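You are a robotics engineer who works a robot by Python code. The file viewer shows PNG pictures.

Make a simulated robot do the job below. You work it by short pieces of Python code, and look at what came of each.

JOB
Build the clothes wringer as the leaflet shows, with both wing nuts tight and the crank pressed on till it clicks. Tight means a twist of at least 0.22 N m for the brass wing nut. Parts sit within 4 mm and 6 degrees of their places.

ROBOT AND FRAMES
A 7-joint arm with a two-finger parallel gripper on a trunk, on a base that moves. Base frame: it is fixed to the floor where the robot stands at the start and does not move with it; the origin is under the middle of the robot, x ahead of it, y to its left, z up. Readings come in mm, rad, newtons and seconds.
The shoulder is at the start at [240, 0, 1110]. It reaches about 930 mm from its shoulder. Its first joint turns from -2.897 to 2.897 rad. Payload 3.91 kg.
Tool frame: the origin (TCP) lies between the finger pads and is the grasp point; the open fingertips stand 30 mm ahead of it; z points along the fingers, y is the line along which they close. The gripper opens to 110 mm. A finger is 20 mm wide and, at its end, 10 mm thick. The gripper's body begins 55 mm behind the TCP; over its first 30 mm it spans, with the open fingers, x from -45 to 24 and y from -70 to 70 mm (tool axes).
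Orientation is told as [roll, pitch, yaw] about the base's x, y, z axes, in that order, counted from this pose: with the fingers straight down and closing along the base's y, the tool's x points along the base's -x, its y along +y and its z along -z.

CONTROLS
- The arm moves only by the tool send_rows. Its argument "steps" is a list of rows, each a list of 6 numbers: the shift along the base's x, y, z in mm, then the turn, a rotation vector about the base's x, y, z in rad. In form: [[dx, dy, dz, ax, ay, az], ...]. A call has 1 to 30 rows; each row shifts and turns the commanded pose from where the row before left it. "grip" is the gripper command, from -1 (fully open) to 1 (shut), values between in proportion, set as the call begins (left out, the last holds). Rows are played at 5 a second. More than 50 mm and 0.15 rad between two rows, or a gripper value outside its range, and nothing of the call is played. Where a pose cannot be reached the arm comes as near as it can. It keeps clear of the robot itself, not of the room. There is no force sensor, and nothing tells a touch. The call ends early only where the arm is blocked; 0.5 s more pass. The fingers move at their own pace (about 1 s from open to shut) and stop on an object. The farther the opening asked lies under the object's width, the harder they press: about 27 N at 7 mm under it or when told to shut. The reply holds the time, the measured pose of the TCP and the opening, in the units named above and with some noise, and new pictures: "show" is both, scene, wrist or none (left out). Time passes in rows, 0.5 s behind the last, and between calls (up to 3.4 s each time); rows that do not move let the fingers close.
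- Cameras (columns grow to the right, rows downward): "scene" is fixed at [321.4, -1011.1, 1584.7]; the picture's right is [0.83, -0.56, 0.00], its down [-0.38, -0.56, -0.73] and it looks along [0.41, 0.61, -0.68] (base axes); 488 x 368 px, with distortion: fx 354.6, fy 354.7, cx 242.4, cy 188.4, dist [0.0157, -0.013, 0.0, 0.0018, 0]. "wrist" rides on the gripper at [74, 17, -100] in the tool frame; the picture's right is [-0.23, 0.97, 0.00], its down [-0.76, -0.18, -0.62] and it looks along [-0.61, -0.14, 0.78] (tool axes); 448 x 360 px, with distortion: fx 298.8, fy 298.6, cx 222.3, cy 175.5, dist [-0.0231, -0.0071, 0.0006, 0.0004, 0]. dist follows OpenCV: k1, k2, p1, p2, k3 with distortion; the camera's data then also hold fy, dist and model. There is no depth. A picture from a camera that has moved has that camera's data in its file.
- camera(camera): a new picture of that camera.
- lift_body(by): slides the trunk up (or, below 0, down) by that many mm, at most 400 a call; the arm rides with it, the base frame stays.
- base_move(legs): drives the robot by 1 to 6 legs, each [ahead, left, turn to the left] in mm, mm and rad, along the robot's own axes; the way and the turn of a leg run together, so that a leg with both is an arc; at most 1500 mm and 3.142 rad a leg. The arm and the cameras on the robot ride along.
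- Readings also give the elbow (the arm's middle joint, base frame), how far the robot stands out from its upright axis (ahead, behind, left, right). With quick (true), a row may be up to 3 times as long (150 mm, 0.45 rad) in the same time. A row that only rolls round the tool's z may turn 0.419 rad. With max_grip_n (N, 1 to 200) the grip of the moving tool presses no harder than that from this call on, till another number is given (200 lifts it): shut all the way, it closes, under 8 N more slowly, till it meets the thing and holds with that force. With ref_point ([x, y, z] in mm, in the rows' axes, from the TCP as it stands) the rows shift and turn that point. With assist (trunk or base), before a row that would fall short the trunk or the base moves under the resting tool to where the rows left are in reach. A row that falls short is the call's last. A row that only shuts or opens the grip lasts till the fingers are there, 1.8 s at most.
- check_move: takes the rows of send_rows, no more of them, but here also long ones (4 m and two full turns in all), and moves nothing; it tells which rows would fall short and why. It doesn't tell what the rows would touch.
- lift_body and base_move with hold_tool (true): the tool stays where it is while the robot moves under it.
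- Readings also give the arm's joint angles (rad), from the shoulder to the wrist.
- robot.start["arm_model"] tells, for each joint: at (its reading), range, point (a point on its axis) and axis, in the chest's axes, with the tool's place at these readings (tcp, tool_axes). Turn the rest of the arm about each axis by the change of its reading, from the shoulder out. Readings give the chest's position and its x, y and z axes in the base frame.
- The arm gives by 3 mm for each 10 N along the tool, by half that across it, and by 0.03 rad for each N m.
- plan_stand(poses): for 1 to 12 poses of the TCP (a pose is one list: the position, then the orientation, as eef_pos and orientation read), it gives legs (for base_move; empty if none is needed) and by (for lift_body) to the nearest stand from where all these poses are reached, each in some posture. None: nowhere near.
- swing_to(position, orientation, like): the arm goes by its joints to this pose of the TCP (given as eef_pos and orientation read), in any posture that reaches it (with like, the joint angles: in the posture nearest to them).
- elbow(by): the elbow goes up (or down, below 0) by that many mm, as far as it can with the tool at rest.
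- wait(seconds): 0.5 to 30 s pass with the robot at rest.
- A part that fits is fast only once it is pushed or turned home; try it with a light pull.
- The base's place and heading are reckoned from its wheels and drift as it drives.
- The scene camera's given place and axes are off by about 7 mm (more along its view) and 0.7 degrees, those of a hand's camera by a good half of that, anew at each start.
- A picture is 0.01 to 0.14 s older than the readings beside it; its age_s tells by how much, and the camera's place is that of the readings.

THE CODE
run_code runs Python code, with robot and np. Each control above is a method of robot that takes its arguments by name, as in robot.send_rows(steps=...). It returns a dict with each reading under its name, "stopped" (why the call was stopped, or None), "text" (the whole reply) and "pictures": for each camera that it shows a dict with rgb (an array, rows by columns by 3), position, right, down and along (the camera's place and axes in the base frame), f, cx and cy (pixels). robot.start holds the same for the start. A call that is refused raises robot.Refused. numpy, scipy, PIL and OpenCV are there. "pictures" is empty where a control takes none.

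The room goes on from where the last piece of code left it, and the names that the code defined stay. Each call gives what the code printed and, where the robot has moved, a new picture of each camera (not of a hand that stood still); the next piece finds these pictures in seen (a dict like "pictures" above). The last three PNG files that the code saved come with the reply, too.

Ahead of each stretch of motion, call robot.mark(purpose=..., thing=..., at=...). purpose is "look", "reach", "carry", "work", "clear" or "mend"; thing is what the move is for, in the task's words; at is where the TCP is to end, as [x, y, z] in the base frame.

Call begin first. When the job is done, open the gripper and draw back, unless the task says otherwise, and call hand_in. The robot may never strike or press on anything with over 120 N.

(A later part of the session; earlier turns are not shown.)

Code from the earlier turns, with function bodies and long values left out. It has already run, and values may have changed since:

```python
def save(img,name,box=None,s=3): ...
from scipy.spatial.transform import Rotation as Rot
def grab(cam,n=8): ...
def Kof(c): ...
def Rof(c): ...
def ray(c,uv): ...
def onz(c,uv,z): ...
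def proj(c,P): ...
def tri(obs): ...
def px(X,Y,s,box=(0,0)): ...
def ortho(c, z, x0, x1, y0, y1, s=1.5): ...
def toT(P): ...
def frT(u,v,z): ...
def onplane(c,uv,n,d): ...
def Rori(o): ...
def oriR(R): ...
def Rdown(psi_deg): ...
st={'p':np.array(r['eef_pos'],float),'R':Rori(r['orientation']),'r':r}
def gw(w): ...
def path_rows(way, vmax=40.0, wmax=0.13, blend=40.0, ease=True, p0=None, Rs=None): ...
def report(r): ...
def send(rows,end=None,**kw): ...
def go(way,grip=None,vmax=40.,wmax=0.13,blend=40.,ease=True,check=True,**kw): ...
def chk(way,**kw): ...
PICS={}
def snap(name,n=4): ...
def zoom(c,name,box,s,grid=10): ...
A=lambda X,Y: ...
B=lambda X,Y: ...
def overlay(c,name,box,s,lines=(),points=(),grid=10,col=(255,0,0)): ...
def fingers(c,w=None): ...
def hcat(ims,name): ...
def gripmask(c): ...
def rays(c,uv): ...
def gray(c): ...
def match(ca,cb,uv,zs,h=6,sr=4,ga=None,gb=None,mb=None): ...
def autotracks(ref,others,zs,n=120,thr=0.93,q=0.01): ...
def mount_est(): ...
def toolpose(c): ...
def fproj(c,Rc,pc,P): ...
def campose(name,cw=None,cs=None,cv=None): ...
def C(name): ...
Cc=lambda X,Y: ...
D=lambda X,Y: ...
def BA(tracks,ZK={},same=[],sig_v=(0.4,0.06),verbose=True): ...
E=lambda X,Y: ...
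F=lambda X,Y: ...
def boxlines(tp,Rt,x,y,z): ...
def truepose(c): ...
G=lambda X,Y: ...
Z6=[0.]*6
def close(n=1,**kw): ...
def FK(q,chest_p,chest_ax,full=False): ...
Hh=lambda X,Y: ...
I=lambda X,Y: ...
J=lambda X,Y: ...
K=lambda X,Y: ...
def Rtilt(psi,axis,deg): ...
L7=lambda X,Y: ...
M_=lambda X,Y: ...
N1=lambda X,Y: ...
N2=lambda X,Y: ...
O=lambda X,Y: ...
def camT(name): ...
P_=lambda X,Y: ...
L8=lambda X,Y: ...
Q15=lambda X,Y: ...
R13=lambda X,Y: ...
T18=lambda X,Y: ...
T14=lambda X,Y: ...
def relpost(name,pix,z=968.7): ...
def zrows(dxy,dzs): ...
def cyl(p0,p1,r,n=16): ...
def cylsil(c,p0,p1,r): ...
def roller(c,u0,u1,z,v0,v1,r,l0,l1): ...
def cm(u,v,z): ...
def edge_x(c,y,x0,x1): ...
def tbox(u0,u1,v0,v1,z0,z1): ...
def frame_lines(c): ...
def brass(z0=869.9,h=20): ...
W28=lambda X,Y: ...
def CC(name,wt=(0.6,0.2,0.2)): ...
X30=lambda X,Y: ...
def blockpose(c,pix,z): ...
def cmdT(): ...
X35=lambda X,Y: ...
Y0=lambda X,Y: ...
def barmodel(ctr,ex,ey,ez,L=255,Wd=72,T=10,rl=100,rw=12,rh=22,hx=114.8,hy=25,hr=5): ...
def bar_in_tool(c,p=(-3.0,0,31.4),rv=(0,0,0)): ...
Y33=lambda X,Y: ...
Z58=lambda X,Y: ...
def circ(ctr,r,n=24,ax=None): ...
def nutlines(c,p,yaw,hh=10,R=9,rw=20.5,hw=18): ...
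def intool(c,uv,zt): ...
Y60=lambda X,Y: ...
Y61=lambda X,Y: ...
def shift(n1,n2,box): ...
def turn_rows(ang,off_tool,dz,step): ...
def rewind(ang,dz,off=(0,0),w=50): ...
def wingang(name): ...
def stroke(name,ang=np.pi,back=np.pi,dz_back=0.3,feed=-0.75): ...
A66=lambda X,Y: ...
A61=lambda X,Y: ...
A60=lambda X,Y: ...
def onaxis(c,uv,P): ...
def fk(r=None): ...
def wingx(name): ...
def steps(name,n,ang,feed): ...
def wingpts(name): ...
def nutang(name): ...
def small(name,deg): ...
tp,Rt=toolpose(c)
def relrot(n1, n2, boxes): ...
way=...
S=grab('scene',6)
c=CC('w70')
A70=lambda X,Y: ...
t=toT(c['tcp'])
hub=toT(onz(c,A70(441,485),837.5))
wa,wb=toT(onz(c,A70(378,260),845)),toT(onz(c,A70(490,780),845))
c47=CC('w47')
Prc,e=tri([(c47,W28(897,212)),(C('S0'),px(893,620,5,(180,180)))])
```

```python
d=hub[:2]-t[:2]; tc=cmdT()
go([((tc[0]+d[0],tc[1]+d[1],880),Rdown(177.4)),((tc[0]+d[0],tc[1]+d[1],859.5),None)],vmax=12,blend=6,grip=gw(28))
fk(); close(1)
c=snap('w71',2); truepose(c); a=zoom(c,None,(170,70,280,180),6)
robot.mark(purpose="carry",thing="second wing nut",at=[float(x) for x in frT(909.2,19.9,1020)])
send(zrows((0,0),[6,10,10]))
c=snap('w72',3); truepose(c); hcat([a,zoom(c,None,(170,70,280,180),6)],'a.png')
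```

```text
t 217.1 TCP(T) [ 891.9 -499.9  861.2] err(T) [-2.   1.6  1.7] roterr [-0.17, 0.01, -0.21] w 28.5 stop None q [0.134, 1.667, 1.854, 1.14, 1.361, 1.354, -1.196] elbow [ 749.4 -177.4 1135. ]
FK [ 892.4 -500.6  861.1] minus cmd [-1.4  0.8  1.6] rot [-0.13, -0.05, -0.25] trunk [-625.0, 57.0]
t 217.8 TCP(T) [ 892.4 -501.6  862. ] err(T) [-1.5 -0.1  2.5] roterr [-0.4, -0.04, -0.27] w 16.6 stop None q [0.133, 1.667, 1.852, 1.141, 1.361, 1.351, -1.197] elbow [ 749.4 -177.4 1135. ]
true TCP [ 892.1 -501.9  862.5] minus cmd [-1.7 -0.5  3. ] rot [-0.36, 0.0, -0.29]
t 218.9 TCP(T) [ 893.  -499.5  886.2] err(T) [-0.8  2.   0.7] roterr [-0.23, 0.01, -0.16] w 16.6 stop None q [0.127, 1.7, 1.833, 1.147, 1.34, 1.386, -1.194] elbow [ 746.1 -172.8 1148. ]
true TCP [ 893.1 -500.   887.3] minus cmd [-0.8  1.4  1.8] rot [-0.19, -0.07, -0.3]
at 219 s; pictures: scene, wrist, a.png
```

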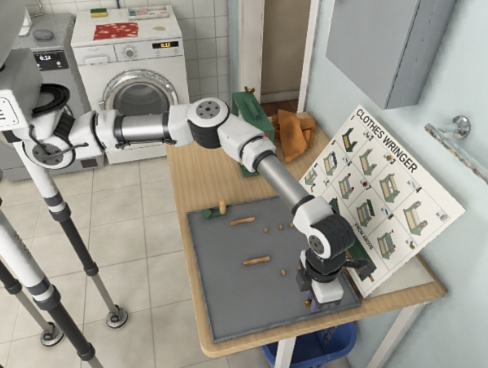

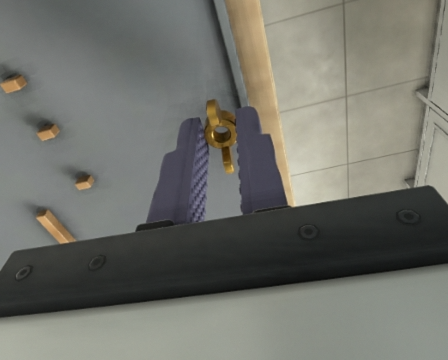

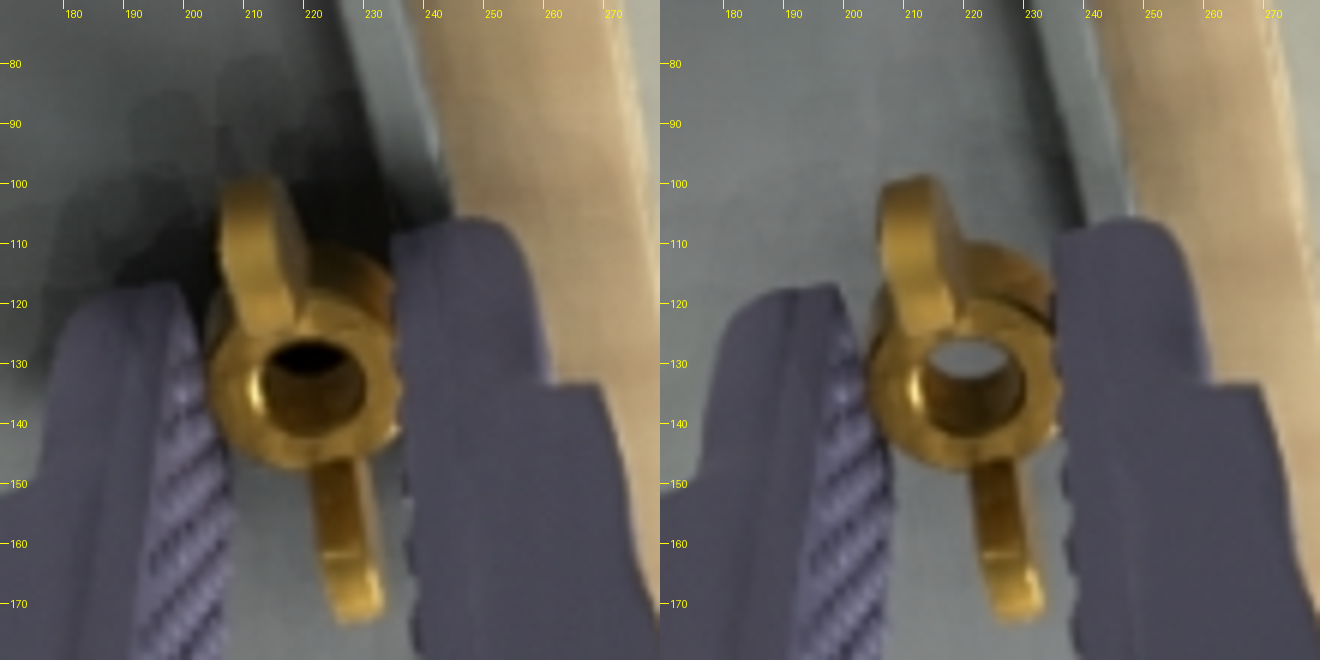

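```python
t=cmdT()
way=[((t[0],t[1]+15,960),Rdown(192)),(cm(903,-90,1078),Rdown(280)),(cm(909.2,19.9,1082),Rdown(303)),(cm(909.2,19.9,1070),Rdown(306))]
chk(way,wmax=0.148)
go(way,blend=40,vmax=42,wmax=0.148)
c=snap('w73',4); truepose(c); zoom(c,'a.png',(160,50,290,190),7)
```

```text
17 every row is in reach
t 222.8 TCP(T) [ 907.6   20.1 1069.3] err(T) [-2.5  0.8  0.9] roterr [0.07, -0.09, -0.06] w 16.6 stop None q [-1.084, 1.988, 1.539, 1.616, 1.155, 1.58, -2.747] elbow [ 583.8  182.7 1256.1]
true TCP [ 906.1   21.3 1069.9] minus cmd [-4.   2.   1.5] rot [0.06, -0.17, -0.12]
at 223 s; pictures: scene, wrist, a.png
```

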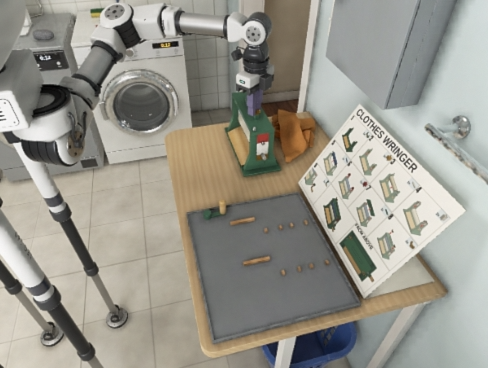

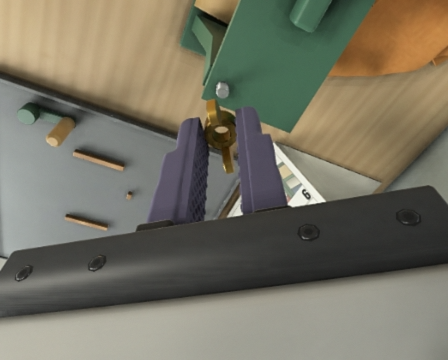

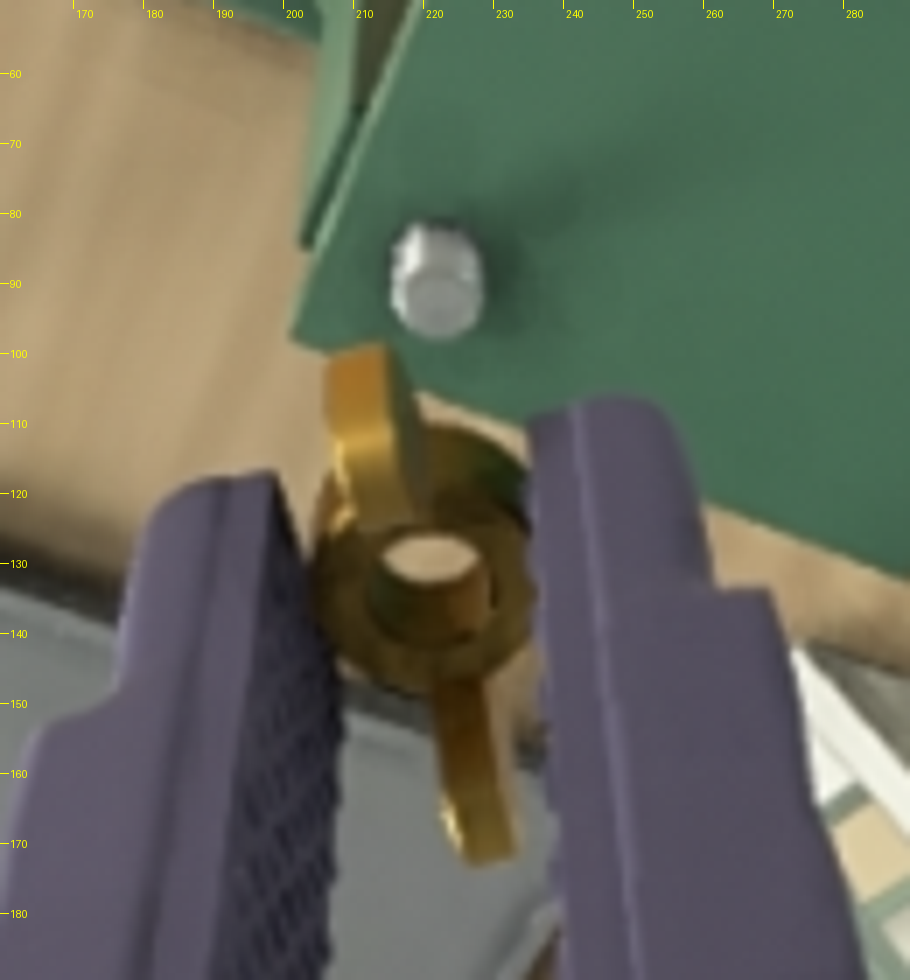

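```python
c=CC('w73'); t=toT(c['tcp']); nb=intool(c,(220.8,133.5),24.3); print('nut in tool',nb,t)
nw=toT(c['tcp']+c['Rt']@np.array([nb[0],nb[1],34])); sp=toT(onz(c,Y61(438,303),988.7)); d=(sp-nw)[:2]; print(nw,sp,d)
assert np.abs(d).max()<4
tc=cmdT(); dz=1016.2-tc[2]; print(dz)
send(zrows(tuple(d),list(np.array([12,18,12,5,3,2.2])/52.2*dz))); fk()
c=snap('w74',4); truepose(c); hcat([zoom(PICS['w63'],None,(180,90,270,190),7),zoom(c,None,(180,90,270,190),7)],'a.png')
```

```text
nut in tool [ 1.   0.3 24.3] [ 908.3   20.2 1069.8]
[ 908.    21.3 1035.8] [909.6  18.9 988.7] [ 1.6 -2.3]
-52.200000000000045
t 224.1 TCP(T) [ 908.5   18.8 1018.8] err(T) [-3.2  1.9  2.6] roterr [0.07, -0.09, -0.06] w 16.6 stop None q [-1.077, 1.918, 1.597, 1.663, 1.23, 1.515, -2.779] elbow [ 593.6  187.4 1230.1]
FK [ 909.4   19.3 1019.2] minus cmd [-2.3  2.4  3. ] rot [0.15, -0.09, -0.0] trunk [-625.0, 57.0]
true TCP [ 909.8   18.  1019.9] minus cmd [-1.9  1.1  3.7] rot [0.06, -0.15, -0.17]
at 224 s; pictures: scene, wrist, a.png
```

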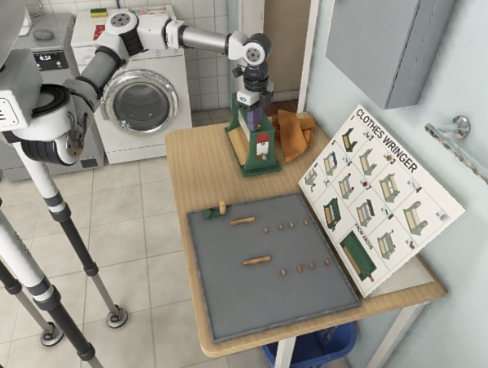

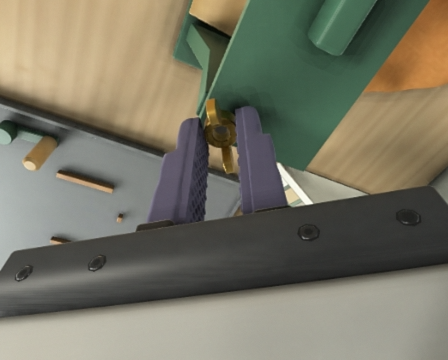

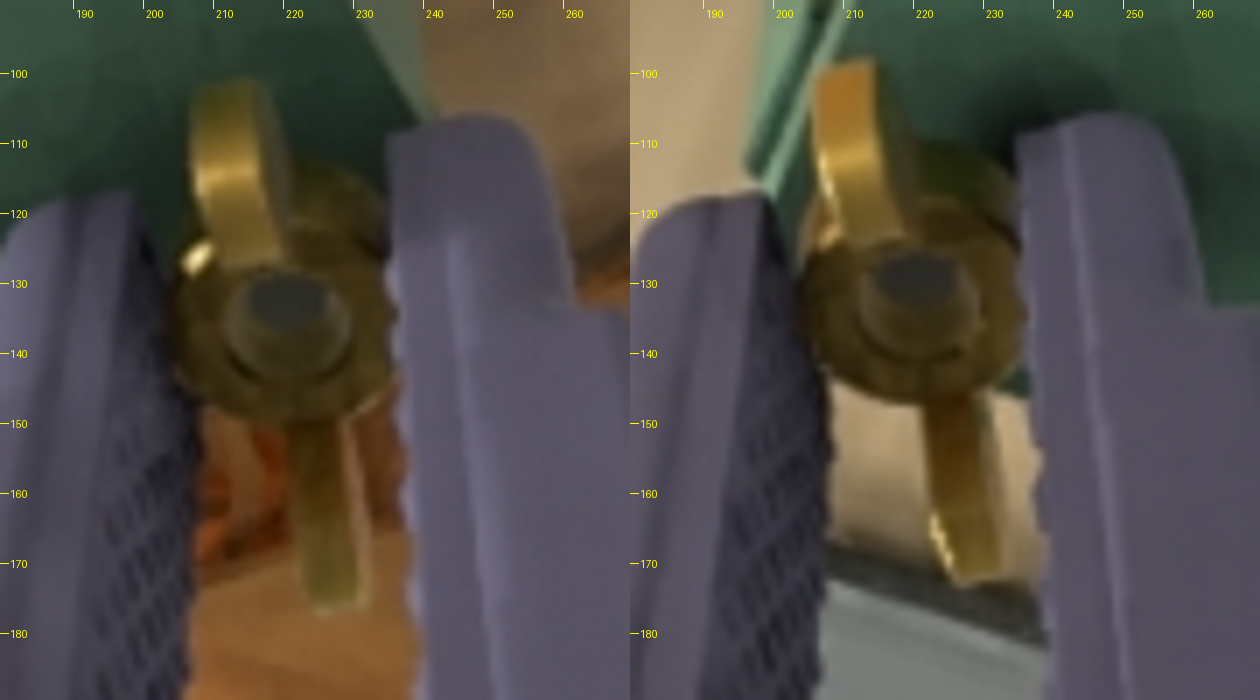

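```python
robot.mark(purpose="work",thing="second wing nut",at=[float(x) for x in frT(909.2,19.6,1012)])
send(turn_rows(5.66,(0.4,0.1),-0.7,0.33)); fk()
c=snap('w75',3); truepose(c); hcat([zoom(PICS['w65'],None,(180,90,270,190),7),zoom(c,None,(180,90,270,190),7)],'a.png')
```

```text
t 228.2 TCP(T) [ 909.7   18.3 1016.6] err(T) [-2.2  1.2  1.1] roterr [0.51, 0.07, -0.19] w 16.6 stop None q [-1.052, 1.674, 1.374, 1.66, 1.454, 1.763, 2.826] elbow [ 605.6  202.3 1152.6]
FK [ 909.4   19.3 1017.8] minus cmd [-2.5  2.2  2.3] rot [0.48, 0.11, -0.1] trunk [-625.0, 57.0]
true TCP [ 910.3   19.9 1018.4] minus cmd [-1.6  2.8  2.9] rot [0.41, 0.07, -0.17]
at 228 s; pictures: scene, wrist, a.png
```

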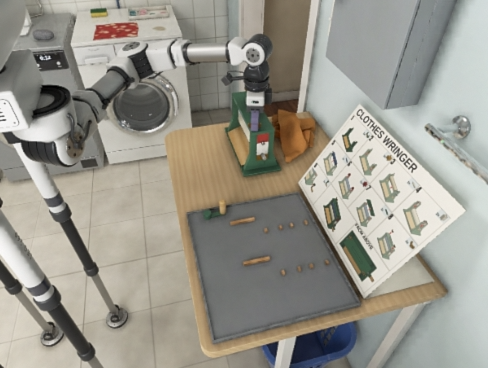

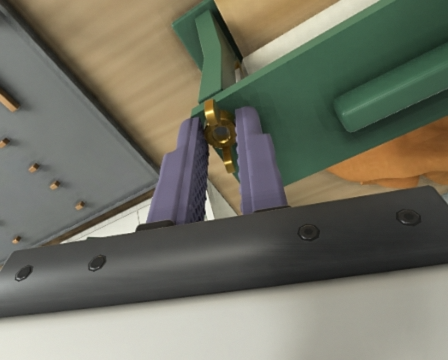

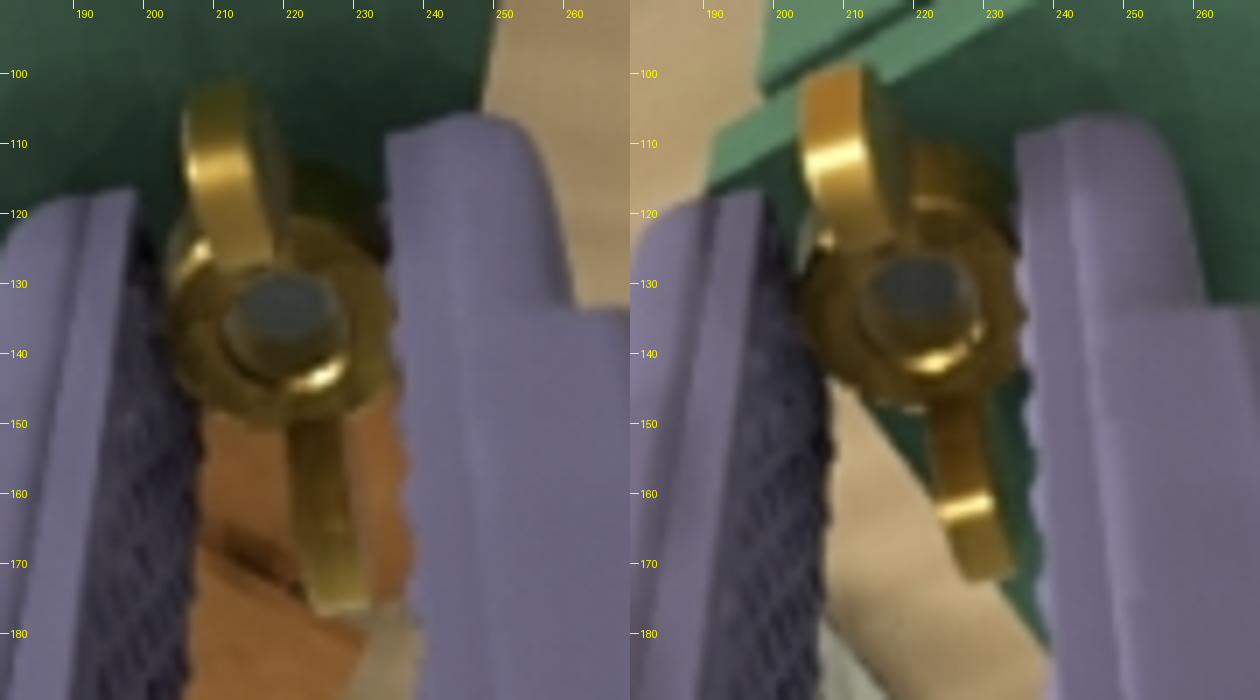

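```python
ims=[]
for i,(back,dzb) in enumerate([(np.pi+0.09,-1.6),(np.pi,0),(np.pi,0)]):
    ang=back
    ims+=stroke(f'n2_{i+2}',ang=ang,back=back,dz_back=dzb,feed=-0.63)[1:]
    print('wing',wingx(f'n2_{i+2}a'),wingx(f'n2_{i+2}b'))
    if abs(wingx(f'n2_{i+2}a')-wingx(f'n2_{i+2}b'))>3: break
hcat(ims,'a.png'); hcat([zoom(PICS[k],None,(205,120,237,152),10,5) for k in PICS if k.startswith('n2_') and k.endswith('b')],'b.png')
```

```text
t 228.9 TCP(T) [ 910.3   17.7 1015.3] err(T) [-1.6  0.5  1.4] roterr [0.34, -0.24, -0.19] w 49.7 stop None q [-1.054, 1.67, 1.375, 1.669, 1.459, 1.754, 2.822] elbow [ 606.2  201.7 1152.6]
t 231.0 TCP(T) [ 910.3   18.2 1015. ] err(T) [-1.6  1.1  1.1] roterr [-0.25, 0.18, -0.39] w 49.7 stop None q [-1.073, 1.812, 1.51, 1.662, 1.321, 1.607, -0.374] elbow [ 593.7  196.2 1199.4]
t 232.2 TCP(T) [ 909.9   19.3 1014. ] err(T) [-2.   2.2  0.1] roterr [-0.12, -0.03, -0.22] w 16.7 stop None q [-1.075, 1.812, 1.51, 1.663, 1.323, 1.606, -0.377] elbow [ 593.7  196.2 1199.4]
t 234.4 TCP(T) [ 907.4   19.3 1015. ] err(T) [-4.5  2.2  1.7] roterr [0.11, 0.33, -0.24] w 16.7 stop None q [-1.058, 1.667, 1.382, 1.667, 1.454, 1.754, 2.831] elbow [ 602.6  201.4 1153.3]
FK [ 907.9   19.7 1014.5] minus cmd [-4.   2.5  1.2] rot [0.14, 0.29, -0.39] trunk [-625.0, 57.0]
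wing 213.6 212.6
t 235.4 TCP(T) [ 909.5   19.4 1016. ] err(T) [-2.5  2.3  2.7] roterr [0.09, -0.09, -0.24] w 50.0 stop None q [-1.056, 1.669, 1.382, 1.667, 1.456, 1.749, 2.824] elbow [ 602.6  201.4 1153.3]
t 237.5 TCP(T) [ 911.5   18.  1015.2] err(T) [-0.4  0.9  1.9] roterr [-0.05, 0.2, -0.05] w 50.0 stop None q [-1.072, 1.803, 1.51, 1.662, 1.332, 1.611, -0.291] elbow [ 595.5  196.5 1198.1]
t 238.5 TCP(T) [ 911.6   18.2 1015.3] err(T) [-0.3  1.1  2. ] roterr [-0.09, 0.27, -0.1] w 16.9 stop None q [-1.07, 1.803, 1.51, 1.662, 1.332, 1.611, -0.29] elbow [ 595.5  196.5 1198.1]
t 240.8 TCP(T) [ 908.4   19.7 1012.9] err(T) [-3.5  2.6  0.3] roterr [0.2, 0.24, -0.47] w 16.9 stop None q [-1.056, 1.658, 1.382, 1.667, 1.463, 1.758, 2.833] elbow [ 605.2  198.9 1150.2]
FK [ 908.1   19.8 1012.9] minus cmd [-3.8  2.7  0.3] rot [0.24, 0.43, -0.53] trunk [-625.0, 57.0]
wing 213.9 211.9
t 241.5 TCP(T) [ 910.4   18.3 1014. ] err(T) [-1.5  1.2  1.4] roterr [0.07, -0.14, -0.01] w 50.0 stop None q [-1.056, 1.658, 1.381, 1.669, 1.466, 1.751, 2.824] elbow [ 605.2  198.9 1150.2]
t 243.6 TCP(T) [ 910.5   18.6 1014.4] err(T) [-1.4  1.5  1.8] roterr [-0.0, 0.18, -0.05] w 50.0 stop None q [-1.072, 1.815, 1.51, 1.658, 1.319, 1.613, -0.29] elbow [ 595.7  196.1 1197.6]
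t 244.8 TCP(T) [ 910.6   18.7 1014.4] err(T) [-1.3  1.6  1.8] roterr [0.07, 0.22, -0.22] w 16.8 stop None q [-1.07, 1.815, 1.51, 1.658, 1.321, 1.613, -0.288] elbow [ 595.7  196.1 1197.6]
t 247.1 TCP(T) [ 907.7   18.7 1013.3] err(T) [-4.2  1.6  1.3] roterr [0.11, 0.14, -0.64] w 16.8 stop None q [-1.059, 1.672, 1.382, 1.669, 1.452, 1.751, 2.834] elbow [ 602.1  200.6 1149. ]
FK [ 908.    19.4 1013.5] minus cmd [-4.   2.2  1.4] rot [0.22, 0.08, -0.64] trunk [-625.0, 57.0]
wing 213.0 211.6
at 247 s; pictures: scene, wrist, a.png, b.png
```

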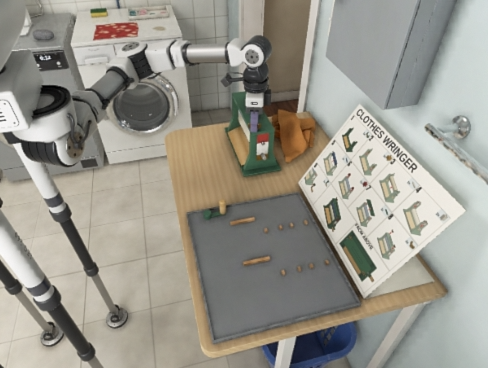

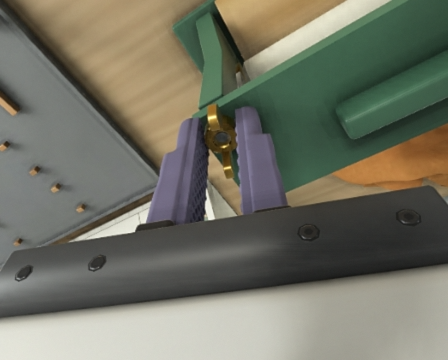

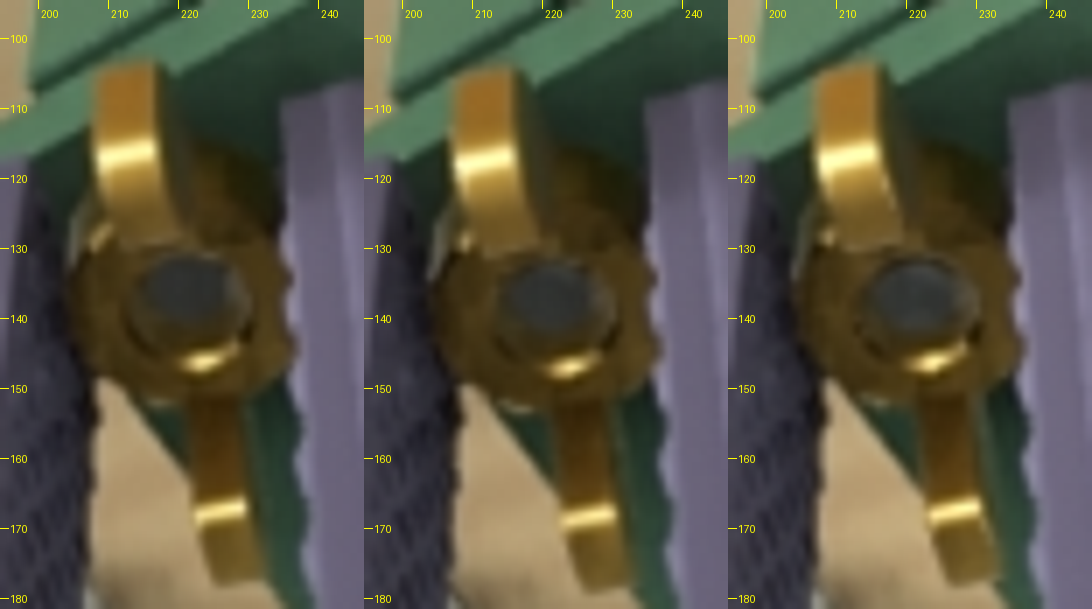

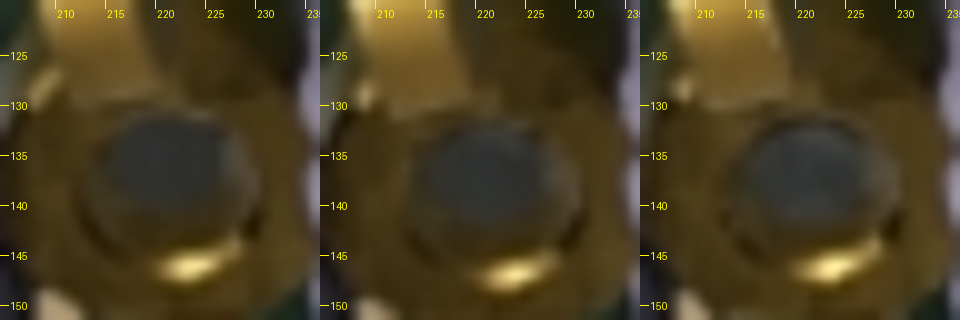

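```python
import inspect
print(cmdT(), st['r']['text'])
```

```text
[ 911.9   17.1 1012. ] t: 247.1
eef_pos: [862.4, -283.7, 1013.3]
orientation: [0.001, 0.003, -0.669]
width: 16.8
joint angles: [-1.059, 1.672, 1.382, 1.669, 1.452, 1.751, 2.834]
elbow: [634.6, -10.7, 1149.0]
joints allow a turn about the tool's z of: [0.175, -5.934]
trunk travel left (down, up): [-625.0, 57.0]
robot x, y, heading: [115.6, -135.0, -0.348]
stands out: [802.0, 340.0, 361.0, 340.0]
chest position: [248.8, -184.0, 1108.0]
chest axes: [[0.9406, -0.3394, 0.0006], [0.3394, 0.9406, -0.0001], [-0.0005, 0.0003, 1.0]]
at 247 s; pictures: none, as the robot has not moved
```

```python
c=snap('n2_now',4)
print(list(PICS.keys())[-30:])
ks=[k for k in PICS.keys()][-8:]
hcat([zoom(PICS[k],None,(185,90,257,187),4) for k in ks],'a.png')
zoom(c,'b.png',(0,0,448,360),2.5)
fk()
```

```text
['n1_6_0', 'n1_6_1', 'n1_6_2', 'n1_6_3', 'n1_6_4', 'n1_7_0', 'n1_7_1', 'n1_7_2', 'n1_7_3', 'n1_7_4', 'n1_8_0', 'n1_8_1', 'n1_9', 'n1_10', 'n1_11', 'n1_12', 'w70', 's70', 'w71', 'w72', 'w73', 'w74', 'w75', 'n2_2a', 'n2_2b', 'n2_3a', 'n2_3b', 'n2_4a', 'n2_4b', 'n2_now']
Traceback (most recent call last):
  File "code114", line 5, in <module>
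    zoom(c,'b.png',(0,0,448,360),2.5)
    ~~~~^^^^^^^^^^^^^^^^^^^^^^^^^^^^^
  File "code9", line 3, in zoom
    im=Image.fromarray(c['rgb'] if isinstance(c,dict) else c).crop(box); im=im.resize((im.width*s,im.height*s),Image.BICUBIC)
                                                                            ~~~~~~~~~^^^^^^^^^^^^^^^^^^^^^^^^^^^^^^^^^^^^^^^^
TypeError: 'float' object cannot be interpreted as an integer
at 247 s; pictures: none, as the robot has not moved
```

```python
zoom(c,'b.png',(0,0,448,360),2)
ks=['n1_6_0','n1_7_0','n1_8_0','n1_8_1','n1_12','n2_2a','n2_3a','n2_4a','n2_4b','n2_now']
hcat([zoom(PICS[k],None,(195,95,247,182),4) for k in ks],'a.png')
fk()
```

```text
FK [ 908.    19.4 1013.5] minus cmd [-4.   2.2  1.4] rot [0.22, 0.08, -0.64] trunk [-625.0, 57.0]
at 247 s; pictures: b.png
```

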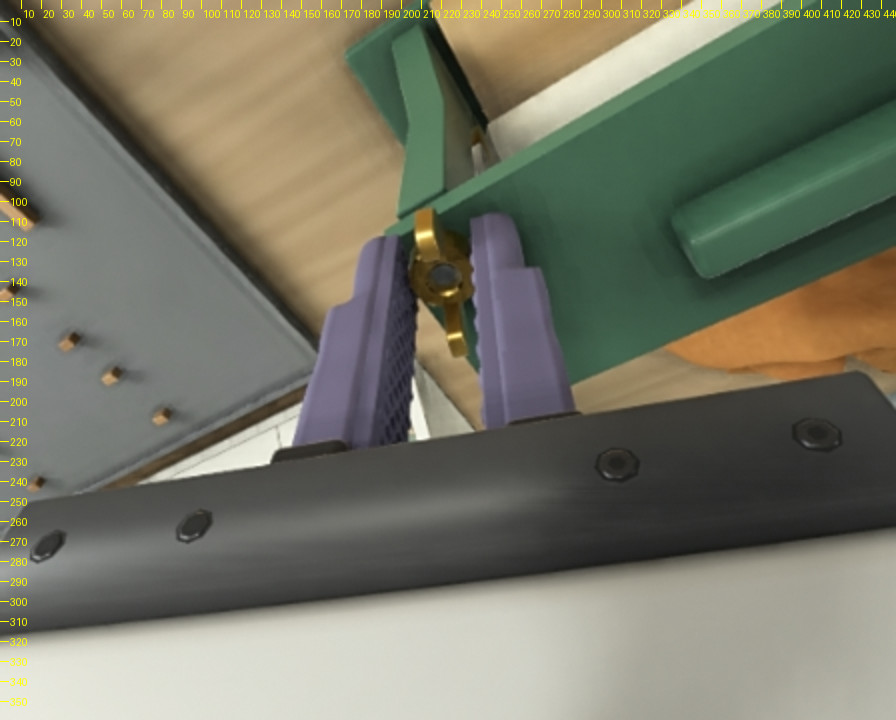

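View /tmp/a.png

```text
The path /tmp/a.png does not exist. Please provide a valid path.
```

```python
ks=['n1_6_0','n1_7_0','n1_8_0','n1_12','n2_2a','n2_3a','n2_4a','n2_4b']
hcat([zoom(PICS[k],None,(195,95,247,182),4) for k in ks],'a2.png')
for k in ks: print(k,toT(PICS[k]['cmd_p']),toT(PICS[k]['tcp']),PICS[k]['w'])
```

```text
n1_6_0 [ 961.2  248.1 1011.6] [ 960.2  249.3 1012.3] 16.1
n1_7_0 [ 961.2  248.1 1011.6] [ 959.3  249.9 1013.5] 15.6
n1_8_0 [ 961.2  248.1 1010.9] [ 960.2  249.6 1012.6] 15.8
n1_12 [ 961.2  248.1 1010.8] [ 959.7  249.6 1011.2] 50.3
n2_2a [ 911.9   17.1 1013.9] [ 909.9   19.3 1014. ] 16.7
n2_3a [ 911.9   17.1 1013.3] [ 911.6   18.2 1015.3] 16.9
n2_4a [ 911.9   17.1 1012.6] [ 910.6   18.7 1014.4] 16.8
n2_4b [ 911.9   17.1 1012. ] [ 907.7   18.7 1013.3] 16.8
at 247 s; pictures: a2.png
```

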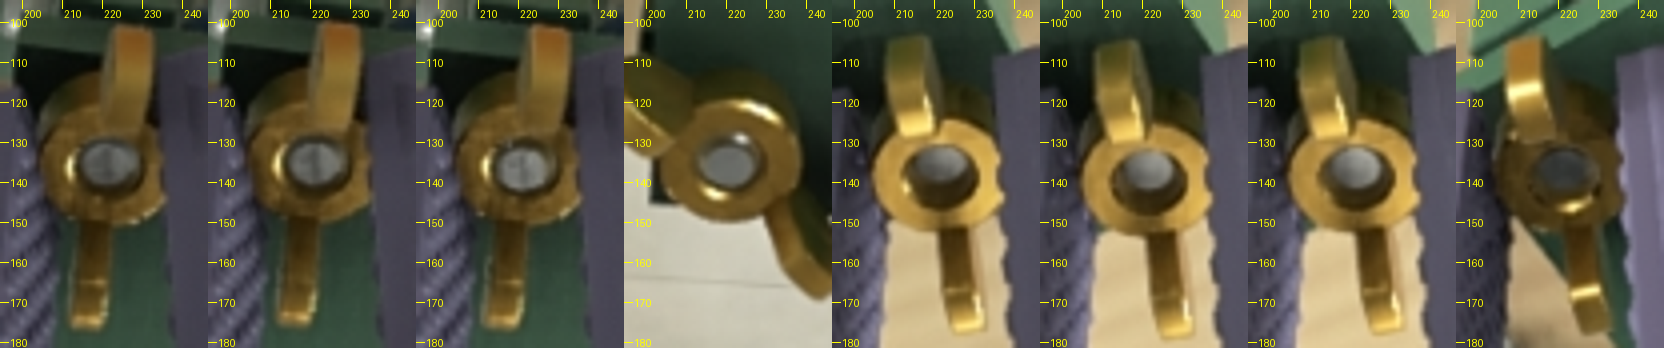

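```python
robot.mark(purpose='work',thing='second wing nut',at=[float(x) for x in frT(909.4,19,1013)])
o=st['R'].T@frT(-1.4,0.9,0)
rewind(np.pi,0.6,off=(o[0],o[1])); close(1); snap('n2_5a',2); fk()
send(turn_rows(np.pi,(0,0),-0.63,0.36)); fk(); snap('n2_5b',3)
hcat([zoom(PICS[k],None,(195,95,247,182),7) for k in ['n2_4a','n2_5a','n2_5b']],'a.png'); print(cmdT(),wingx('n2_5a'),wingx('n2_5b'))
```

```text
t 247.9 TCP(T) [ 908.2   20.1 1012.7] err(T) [-2.4  2.1  0.1] roterr [0.11, 0.14, -0.24] w 49.7 stop None q [-1.058, 1.674, 1.382, 1.665, 1.45, 1.751, 2.827] elbow [ 603.9  201.6 1149.1]
t 249.9 TCP(T) [ 907.9   20.1 1013.8] err(T) [-2.6  2.1  1.2] roterr [-0.27, 0.27, 0.07] w 49.7 stop None q [-1.077, 1.801, 1.503, 1.663, 1.328, 1.618, -0.29] elbow [ 596.3  197.3 1193.8]
t 251.1 TCP(T) [ 907.8   19.9 1014.3] err(T) [-2.7  1.8  1.7] roterr [-0.36, 0.36, -0.16] w 17.0 stop None q [-1.077, 1.801, 1.501, 1.663, 1.326, 1.618, -0.288] elbow [ 596.3  197.3 1193.8]
FK [ 908.4   19.5 1014.5] minus cmd [-2.2  1.5  1.9] rot [-0.4, 0.32, -0.05] trunk [-625.0, 57.0]
t 253.4 TCP(T) [ 909.3   19.1 1012.7] err(T) [-1.2  1.1  0.7] roterr [-0.04, -0.29, -0.59] w 17.0 stop None q [-1.059, 1.665, 1.379, 1.672, 1.461, 1.745, 2.833] elbow [ 601.5  201.9 1147.9]
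FK [ 909.4   18.4 1014.1] minus cmd [-1.1  0.4  2.1] rot [0.03, -0.45, -0.68] trunk [-625.0, 57.0]
[ 910.5   18.  1012. ] 212.2 210.5
at 253 s; pictures: scene, wrist, a.png
```

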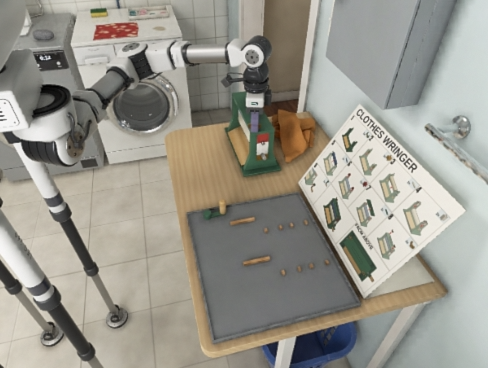

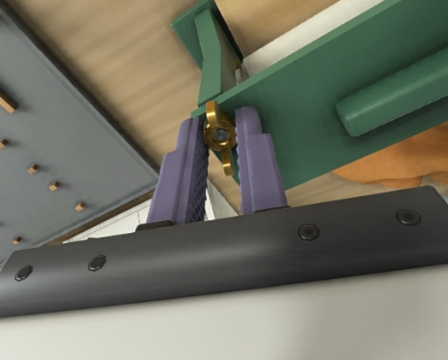

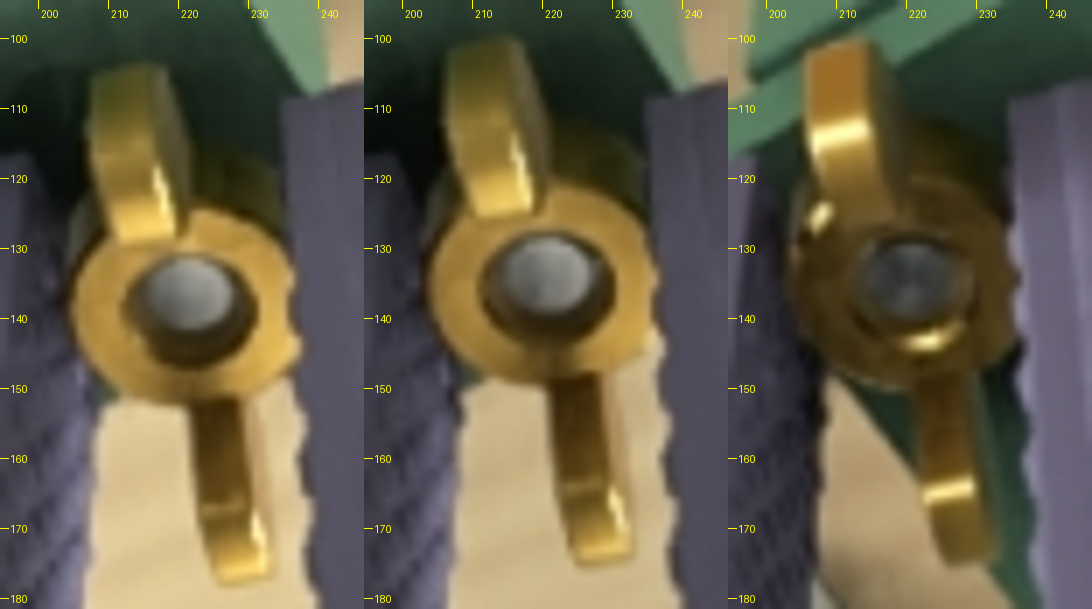

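```python
rewind(3.49,0.2); close(1); snap('n2_6a',2); fk()
send(turn_rows(np.pi,(0,0),-0.63,0.36)); fk(); snap('n2_6b',3)
hcat([zoom(PICS[k],None,(195,95,247,182),6) for k in ['n1_6_0','n1_7_0','n1_8_0','n2_6a','n2_6b']],'a.png'); print(cmdT(),wingx('n2_6a'),wingx('n2_6b'))
```

```text
t 254.1 TCP(T) [ 910.    19.7 1012.2] err(T) [-0.5  1.7  0. ] roterr [0.25, 0.22, -0.24] w 50.0 stop None q [-1.058, 1.667, 1.382, 1.669, 1.456, 1.752, 2.827] elbow [ 606.5  203.2 1149.2]
t 256.4 TCP(T) [ 910.1   20.1 1012.1] err(T) [-0.4  2.1 -0.1] roterr [-0.23, 0.11, -0.19] w 50.0 stop None q [-1.079, 1.817, 1.52, 1.667, 1.316, 1.595, -0.632] elbow [ 594.5  196.1 1199.5]
t 257.4 TCP(T) [ 910.1   19.7 1012.5] err(T) [-0.4  1.7  0.3] roterr [-0.23, 0.11, -0.07] w 15.9 stop None q [-1.079, 1.817, 1.518, 1.667, 1.316, 1.595, -0.634] elbow [ 594.5  196.1 1199.5]
FK [ 908.9   19.3 1013.9] minus cmd [-1.6  1.3  1.7] rot [-0.32, -0.01, -0.07] trunk [-625.0, 57.0]
t 259.8 TCP(T) [ 910.4   19.5 1011.9] err(T) [-0.1  1.5  0.4] roterr [0.35, -0.16, -0.21] w 15.9 stop None q [-1.058, 1.667, 1.382, 1.669, 1.459, 1.749, 2.478] elbow [ 605.4  201.4 1148.4]
FK [ 909.    19.3 1012.1] minus cmd [-1.5  1.3  0.6] rot [0.22, -0.11, -0.19] trunk [-625.0, 57.0]
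[ 910.5   18.  1011.5] 226.8 226.5
at 260 s; pictures: scene, wrist, a.png
```

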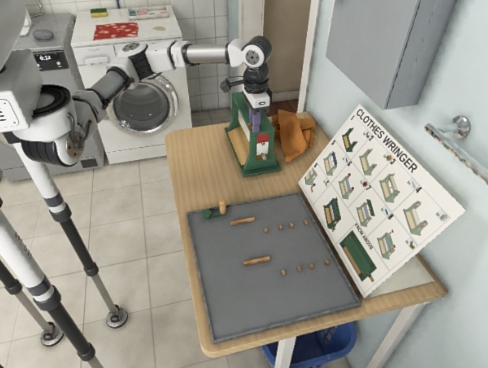

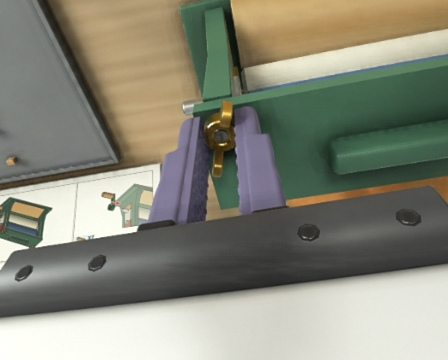

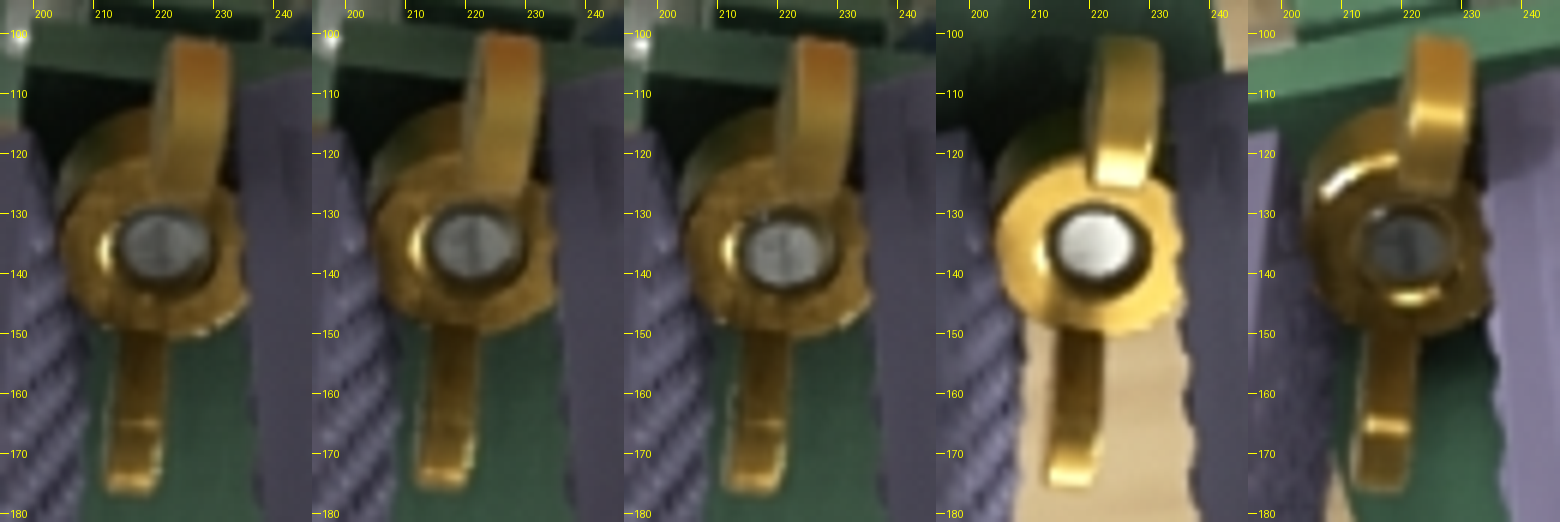

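```python
rewind(np.pi,0.0); close(1); snap('n2_7_0',2); fk(); steps('n2_7',4,np.pi/4,-0.14); print(cmdT()); fk()
```

```text
t 260.6 TCP(T) [ 910.4   19.5 1011.8] err(T) [-0.1  1.5  0.3] roterr [0.35, -0.16, -0.21] w 50.0 stop None q [-1.058, 1.667, 1.382, 1.67, 1.459, 1.749, 2.478] elbow [ 605.4  201.4 1148.4]
t 262.8 TCP(T) [ 908.2   19.  1012. ] err(T) [-2.3  1.   0.5] roterr [-0.01, 0.23, -0.13] w 50.0 stop None q [-1.075, 1.806, 1.515, 1.667, 1.328, 1.606, -0.637] elbow [ 593.6  195.  1199. ]
t 263.8 TCP(T) [ 908.1   19.  1012. ] err(T) [-2.4  1.   0.5] roterr [-0.12, 0.23, -0.13] w 15.8 stop None q [-1.077, 1.806, 1.515, 1.669, 1.328, 1.606, -0.639] elbow [ 593.6  195.  1199. ]
FK [ 908.1   19.6 1010.4] minus cmd [-2.4  1.5 -1.2] rot [-0.01, 0.29, -0.04] trunk [-625.0, 57.0]
t 264.9 TCP(T) [ 908.1   19.2 1011.9] err(T) [-2.4  1.2  0.5] roterr [0.16, 0.25, -0.11] w 15.8 stop None q [-1.072, 1.763, 1.475, 1.669, 1.37, 1.649, 0.136] elbow [ 597.4  198.4 1185.1]
wing 227.0 227.0
t 266.0 TCP(T) [ 908.4   19.2 1011.7] err(T) [-2.2  1.2  0.4] roterr [0.11, 0.12, -0.48] w 15.8 stop None q [-1.068, 1.726, 1.443, 1.67, 1.405, 1.684, 0.922] elbow [ 601.7  201.8 1170.3]
wing 227.0 226.6
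t 267.0 TCP(T) [ 908.5   19.1 1011.6] err(T) [-2.   1.1  0.5] roterr [0.16, -0.08, -0.4] w 15.8 stop None q [-1.065, 1.696, 1.415, 1.672, 1.435, 1.712, 1.698] elbow [ 600.3  202.5 1160. ]
wing 227.0 226.6
t 268.0 TCP(T) [ 909.1   17.2 1011. ] err(T) [-1.5 -0.8  0. ] roterr [0.01, -0.34, -0.38] w 15.8 stop None q [-1.061, 1.665, 1.381, 1.674, 1.459, 1.745, 2.48] elbow [ 600.4  199.6 1152. ]
wing 227.0 226.6
[ 910.5   18.  1011. ]
FK [ 908.4   18.7 1011.1] minus cmd [-2.1  0.7  0.1] rot [0.02, -0.29, -0.42] trunk [-625.0, 57.0]
at 268 s; pictures: scene, wrist, a.png
```

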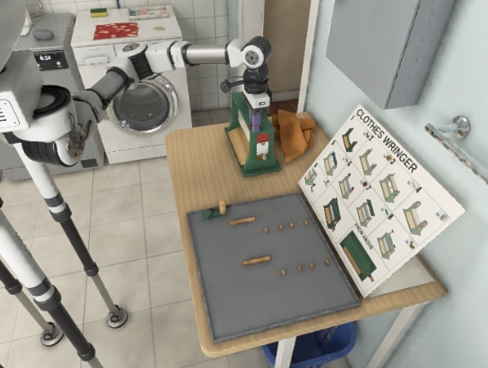

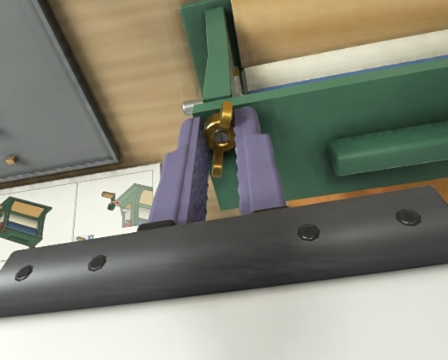

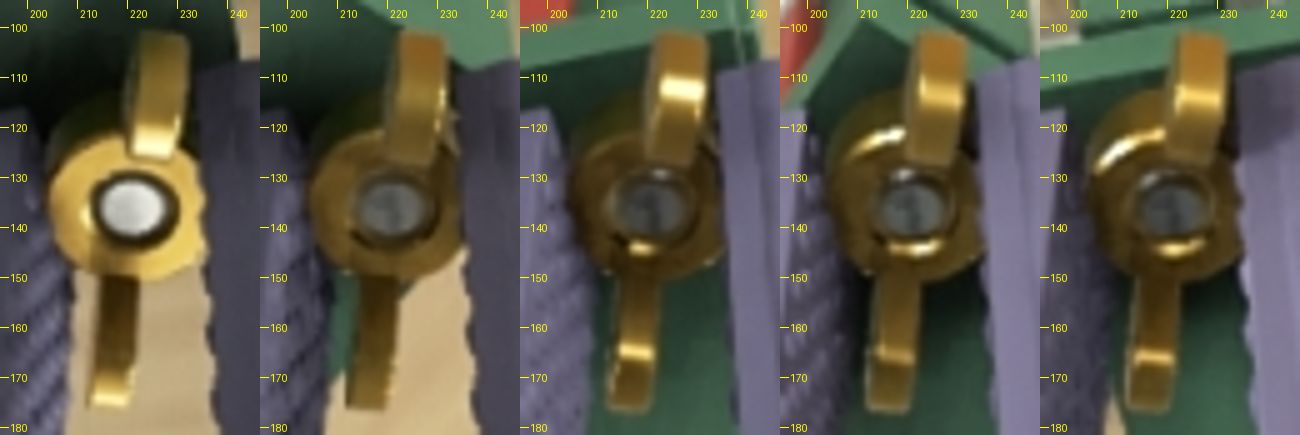

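```python
rewind(np.pi,0.1); close(1); snap('n2_8_0',2); fk(); steps('n2_8',4,np.pi/4,-0.10); print(cmdT()); fk()
```

```text
t 269.0 TCP(T) [ 908.1   20.  1011.2] err(T) [-2.5  2.   0.1] roterr [0.01, -0.34, -0.38] w 50.0 stop None q [-1.061, 1.665, 1.381, 1.674, 1.459, 1.747, 2.48] elbow [ 602.6  202.7 1147.2]
t 271.1 TCP(T) [ 908.2   20.2 1011. ] err(T) [-2.3  2.2 -0.1] roterr [-0.24, 0.22, 0.04] w 50.0 stop None q [-1.079, 1.812, 1.515, 1.667, 1.319, 1.6, -0.635] elbow [ 596.2  198.3 1197.9]
t 272.3 TCP(T) [ 908.1   19.9 1011.2] err(T) [-2.4  1.8  0.1] roterr [-0.35, 0.16, -0.07] w 15.8 stop None q [-1.079, 1.812, 1.513, 1.667, 1.319, 1.602, -0.634] elbow [ 596.2  198.3 1197.9]
FK [ 908.4   19.3 1012.8] minus cmd [-2.1  1.3  1.7] rot [-0.34, 0.11, -0.14] trunk [-625.0, 57.0]
t 273.4 TCP(T) [ 908.3   20.1 1011. ] err(T) [-2.2  2.1  0. ] roterr [-0.01, 0.4, -0.1] w 15.8 stop None q [-1.072, 1.766, 1.475, 1.665, 1.361, 1.651, 0.14] elbow [ 596.9  201.  1181.6]
wing 227.1 226.0
t 274.3 TCP(T) [ 908.6   19.9 1011.2] err(T) [-1.9  1.9  0.3] roterr [0.29, 0.01, -0.08] w 15.9 stop None q [-1.068, 1.731, 1.442, 1.669, 1.401, 1.686, 0.915] elbow [ 599.7  200.4 1167.7]
wing 227.1 200.5
slip?
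[ 910.5   18.  1010.9]
FK [ 908.5   19.4 1012.1] minus cmd [-2.   1.4  1.2] rot [0.3, 0.09, -0.12] trunk [-625.0, 57.0]
at 274 s; pictures: scene, wrist, a.png
```

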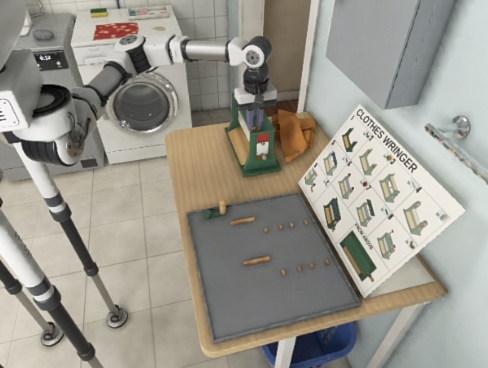

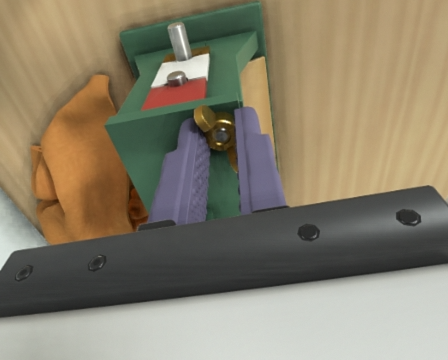

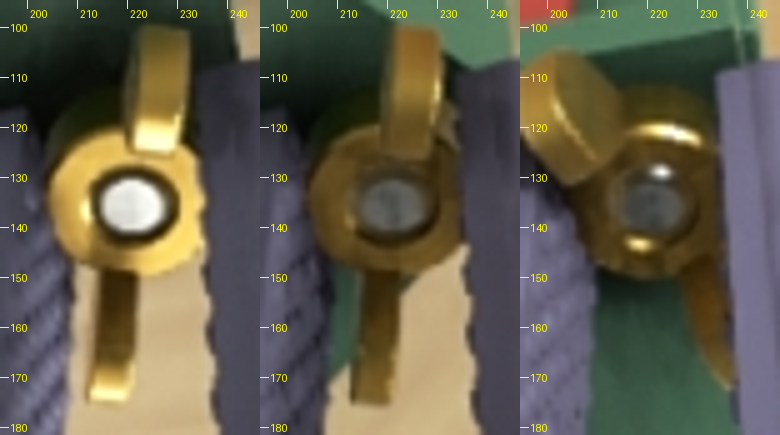

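```python
def lagof(name):
    c=PICS[name]; tp,Rt=toolpose(c)
    return [round(float(np.degrees(Rot.from_matrix(R@c['cmd_R'].T).as_rotvec()[2])),2) for R in (Rt,c['Rt'])]
for k in ['n1_8_1','n1_9','n1_10','n1_11','n1_12','n2_8_0','n2_8_1','n2_8_2']: print(k,lagof(k),PICS[k]['w'])
im=small('n2_9',12)
hcat([zoom(PICS[k],None,(180,90,257,187),4) for k in ['n1_9','n1_10','n1_11','n2_8_2','n2_9']],'a.png')
```

```text
n1_8_1 [0.09, 0.08] 16.7
n1_9 [0.02, 0.06] 15.9
n1_10 [0.35, 0.43] 16.5
n1_11 [0.79, 0.87] 16.4
n1_12 [-0.13, -0.16] 50.3
n2_8_0 [-0.11, -0.07] 15.8
n2_8_1 [-0.12, -0.1] 15.8
n2_8_2 [-0.08, -0.08] 15.9
t 275.3 TCP(T) [ 909.7   20.1 1011.9] err(T) [-0.8  2.1  1. ] roterr [0.23, -0.04, 0.46] w 16.3 stop None q [-1.066, 1.723, 1.433, 1.67, 1.408, 1.693, 1.114] elbow [ 598.8  200.3 1169.4]
  lag [0.46, 0.46] q7 1.114 w 16.3
at 275 s; pictures: scene, wrist, a.png
```

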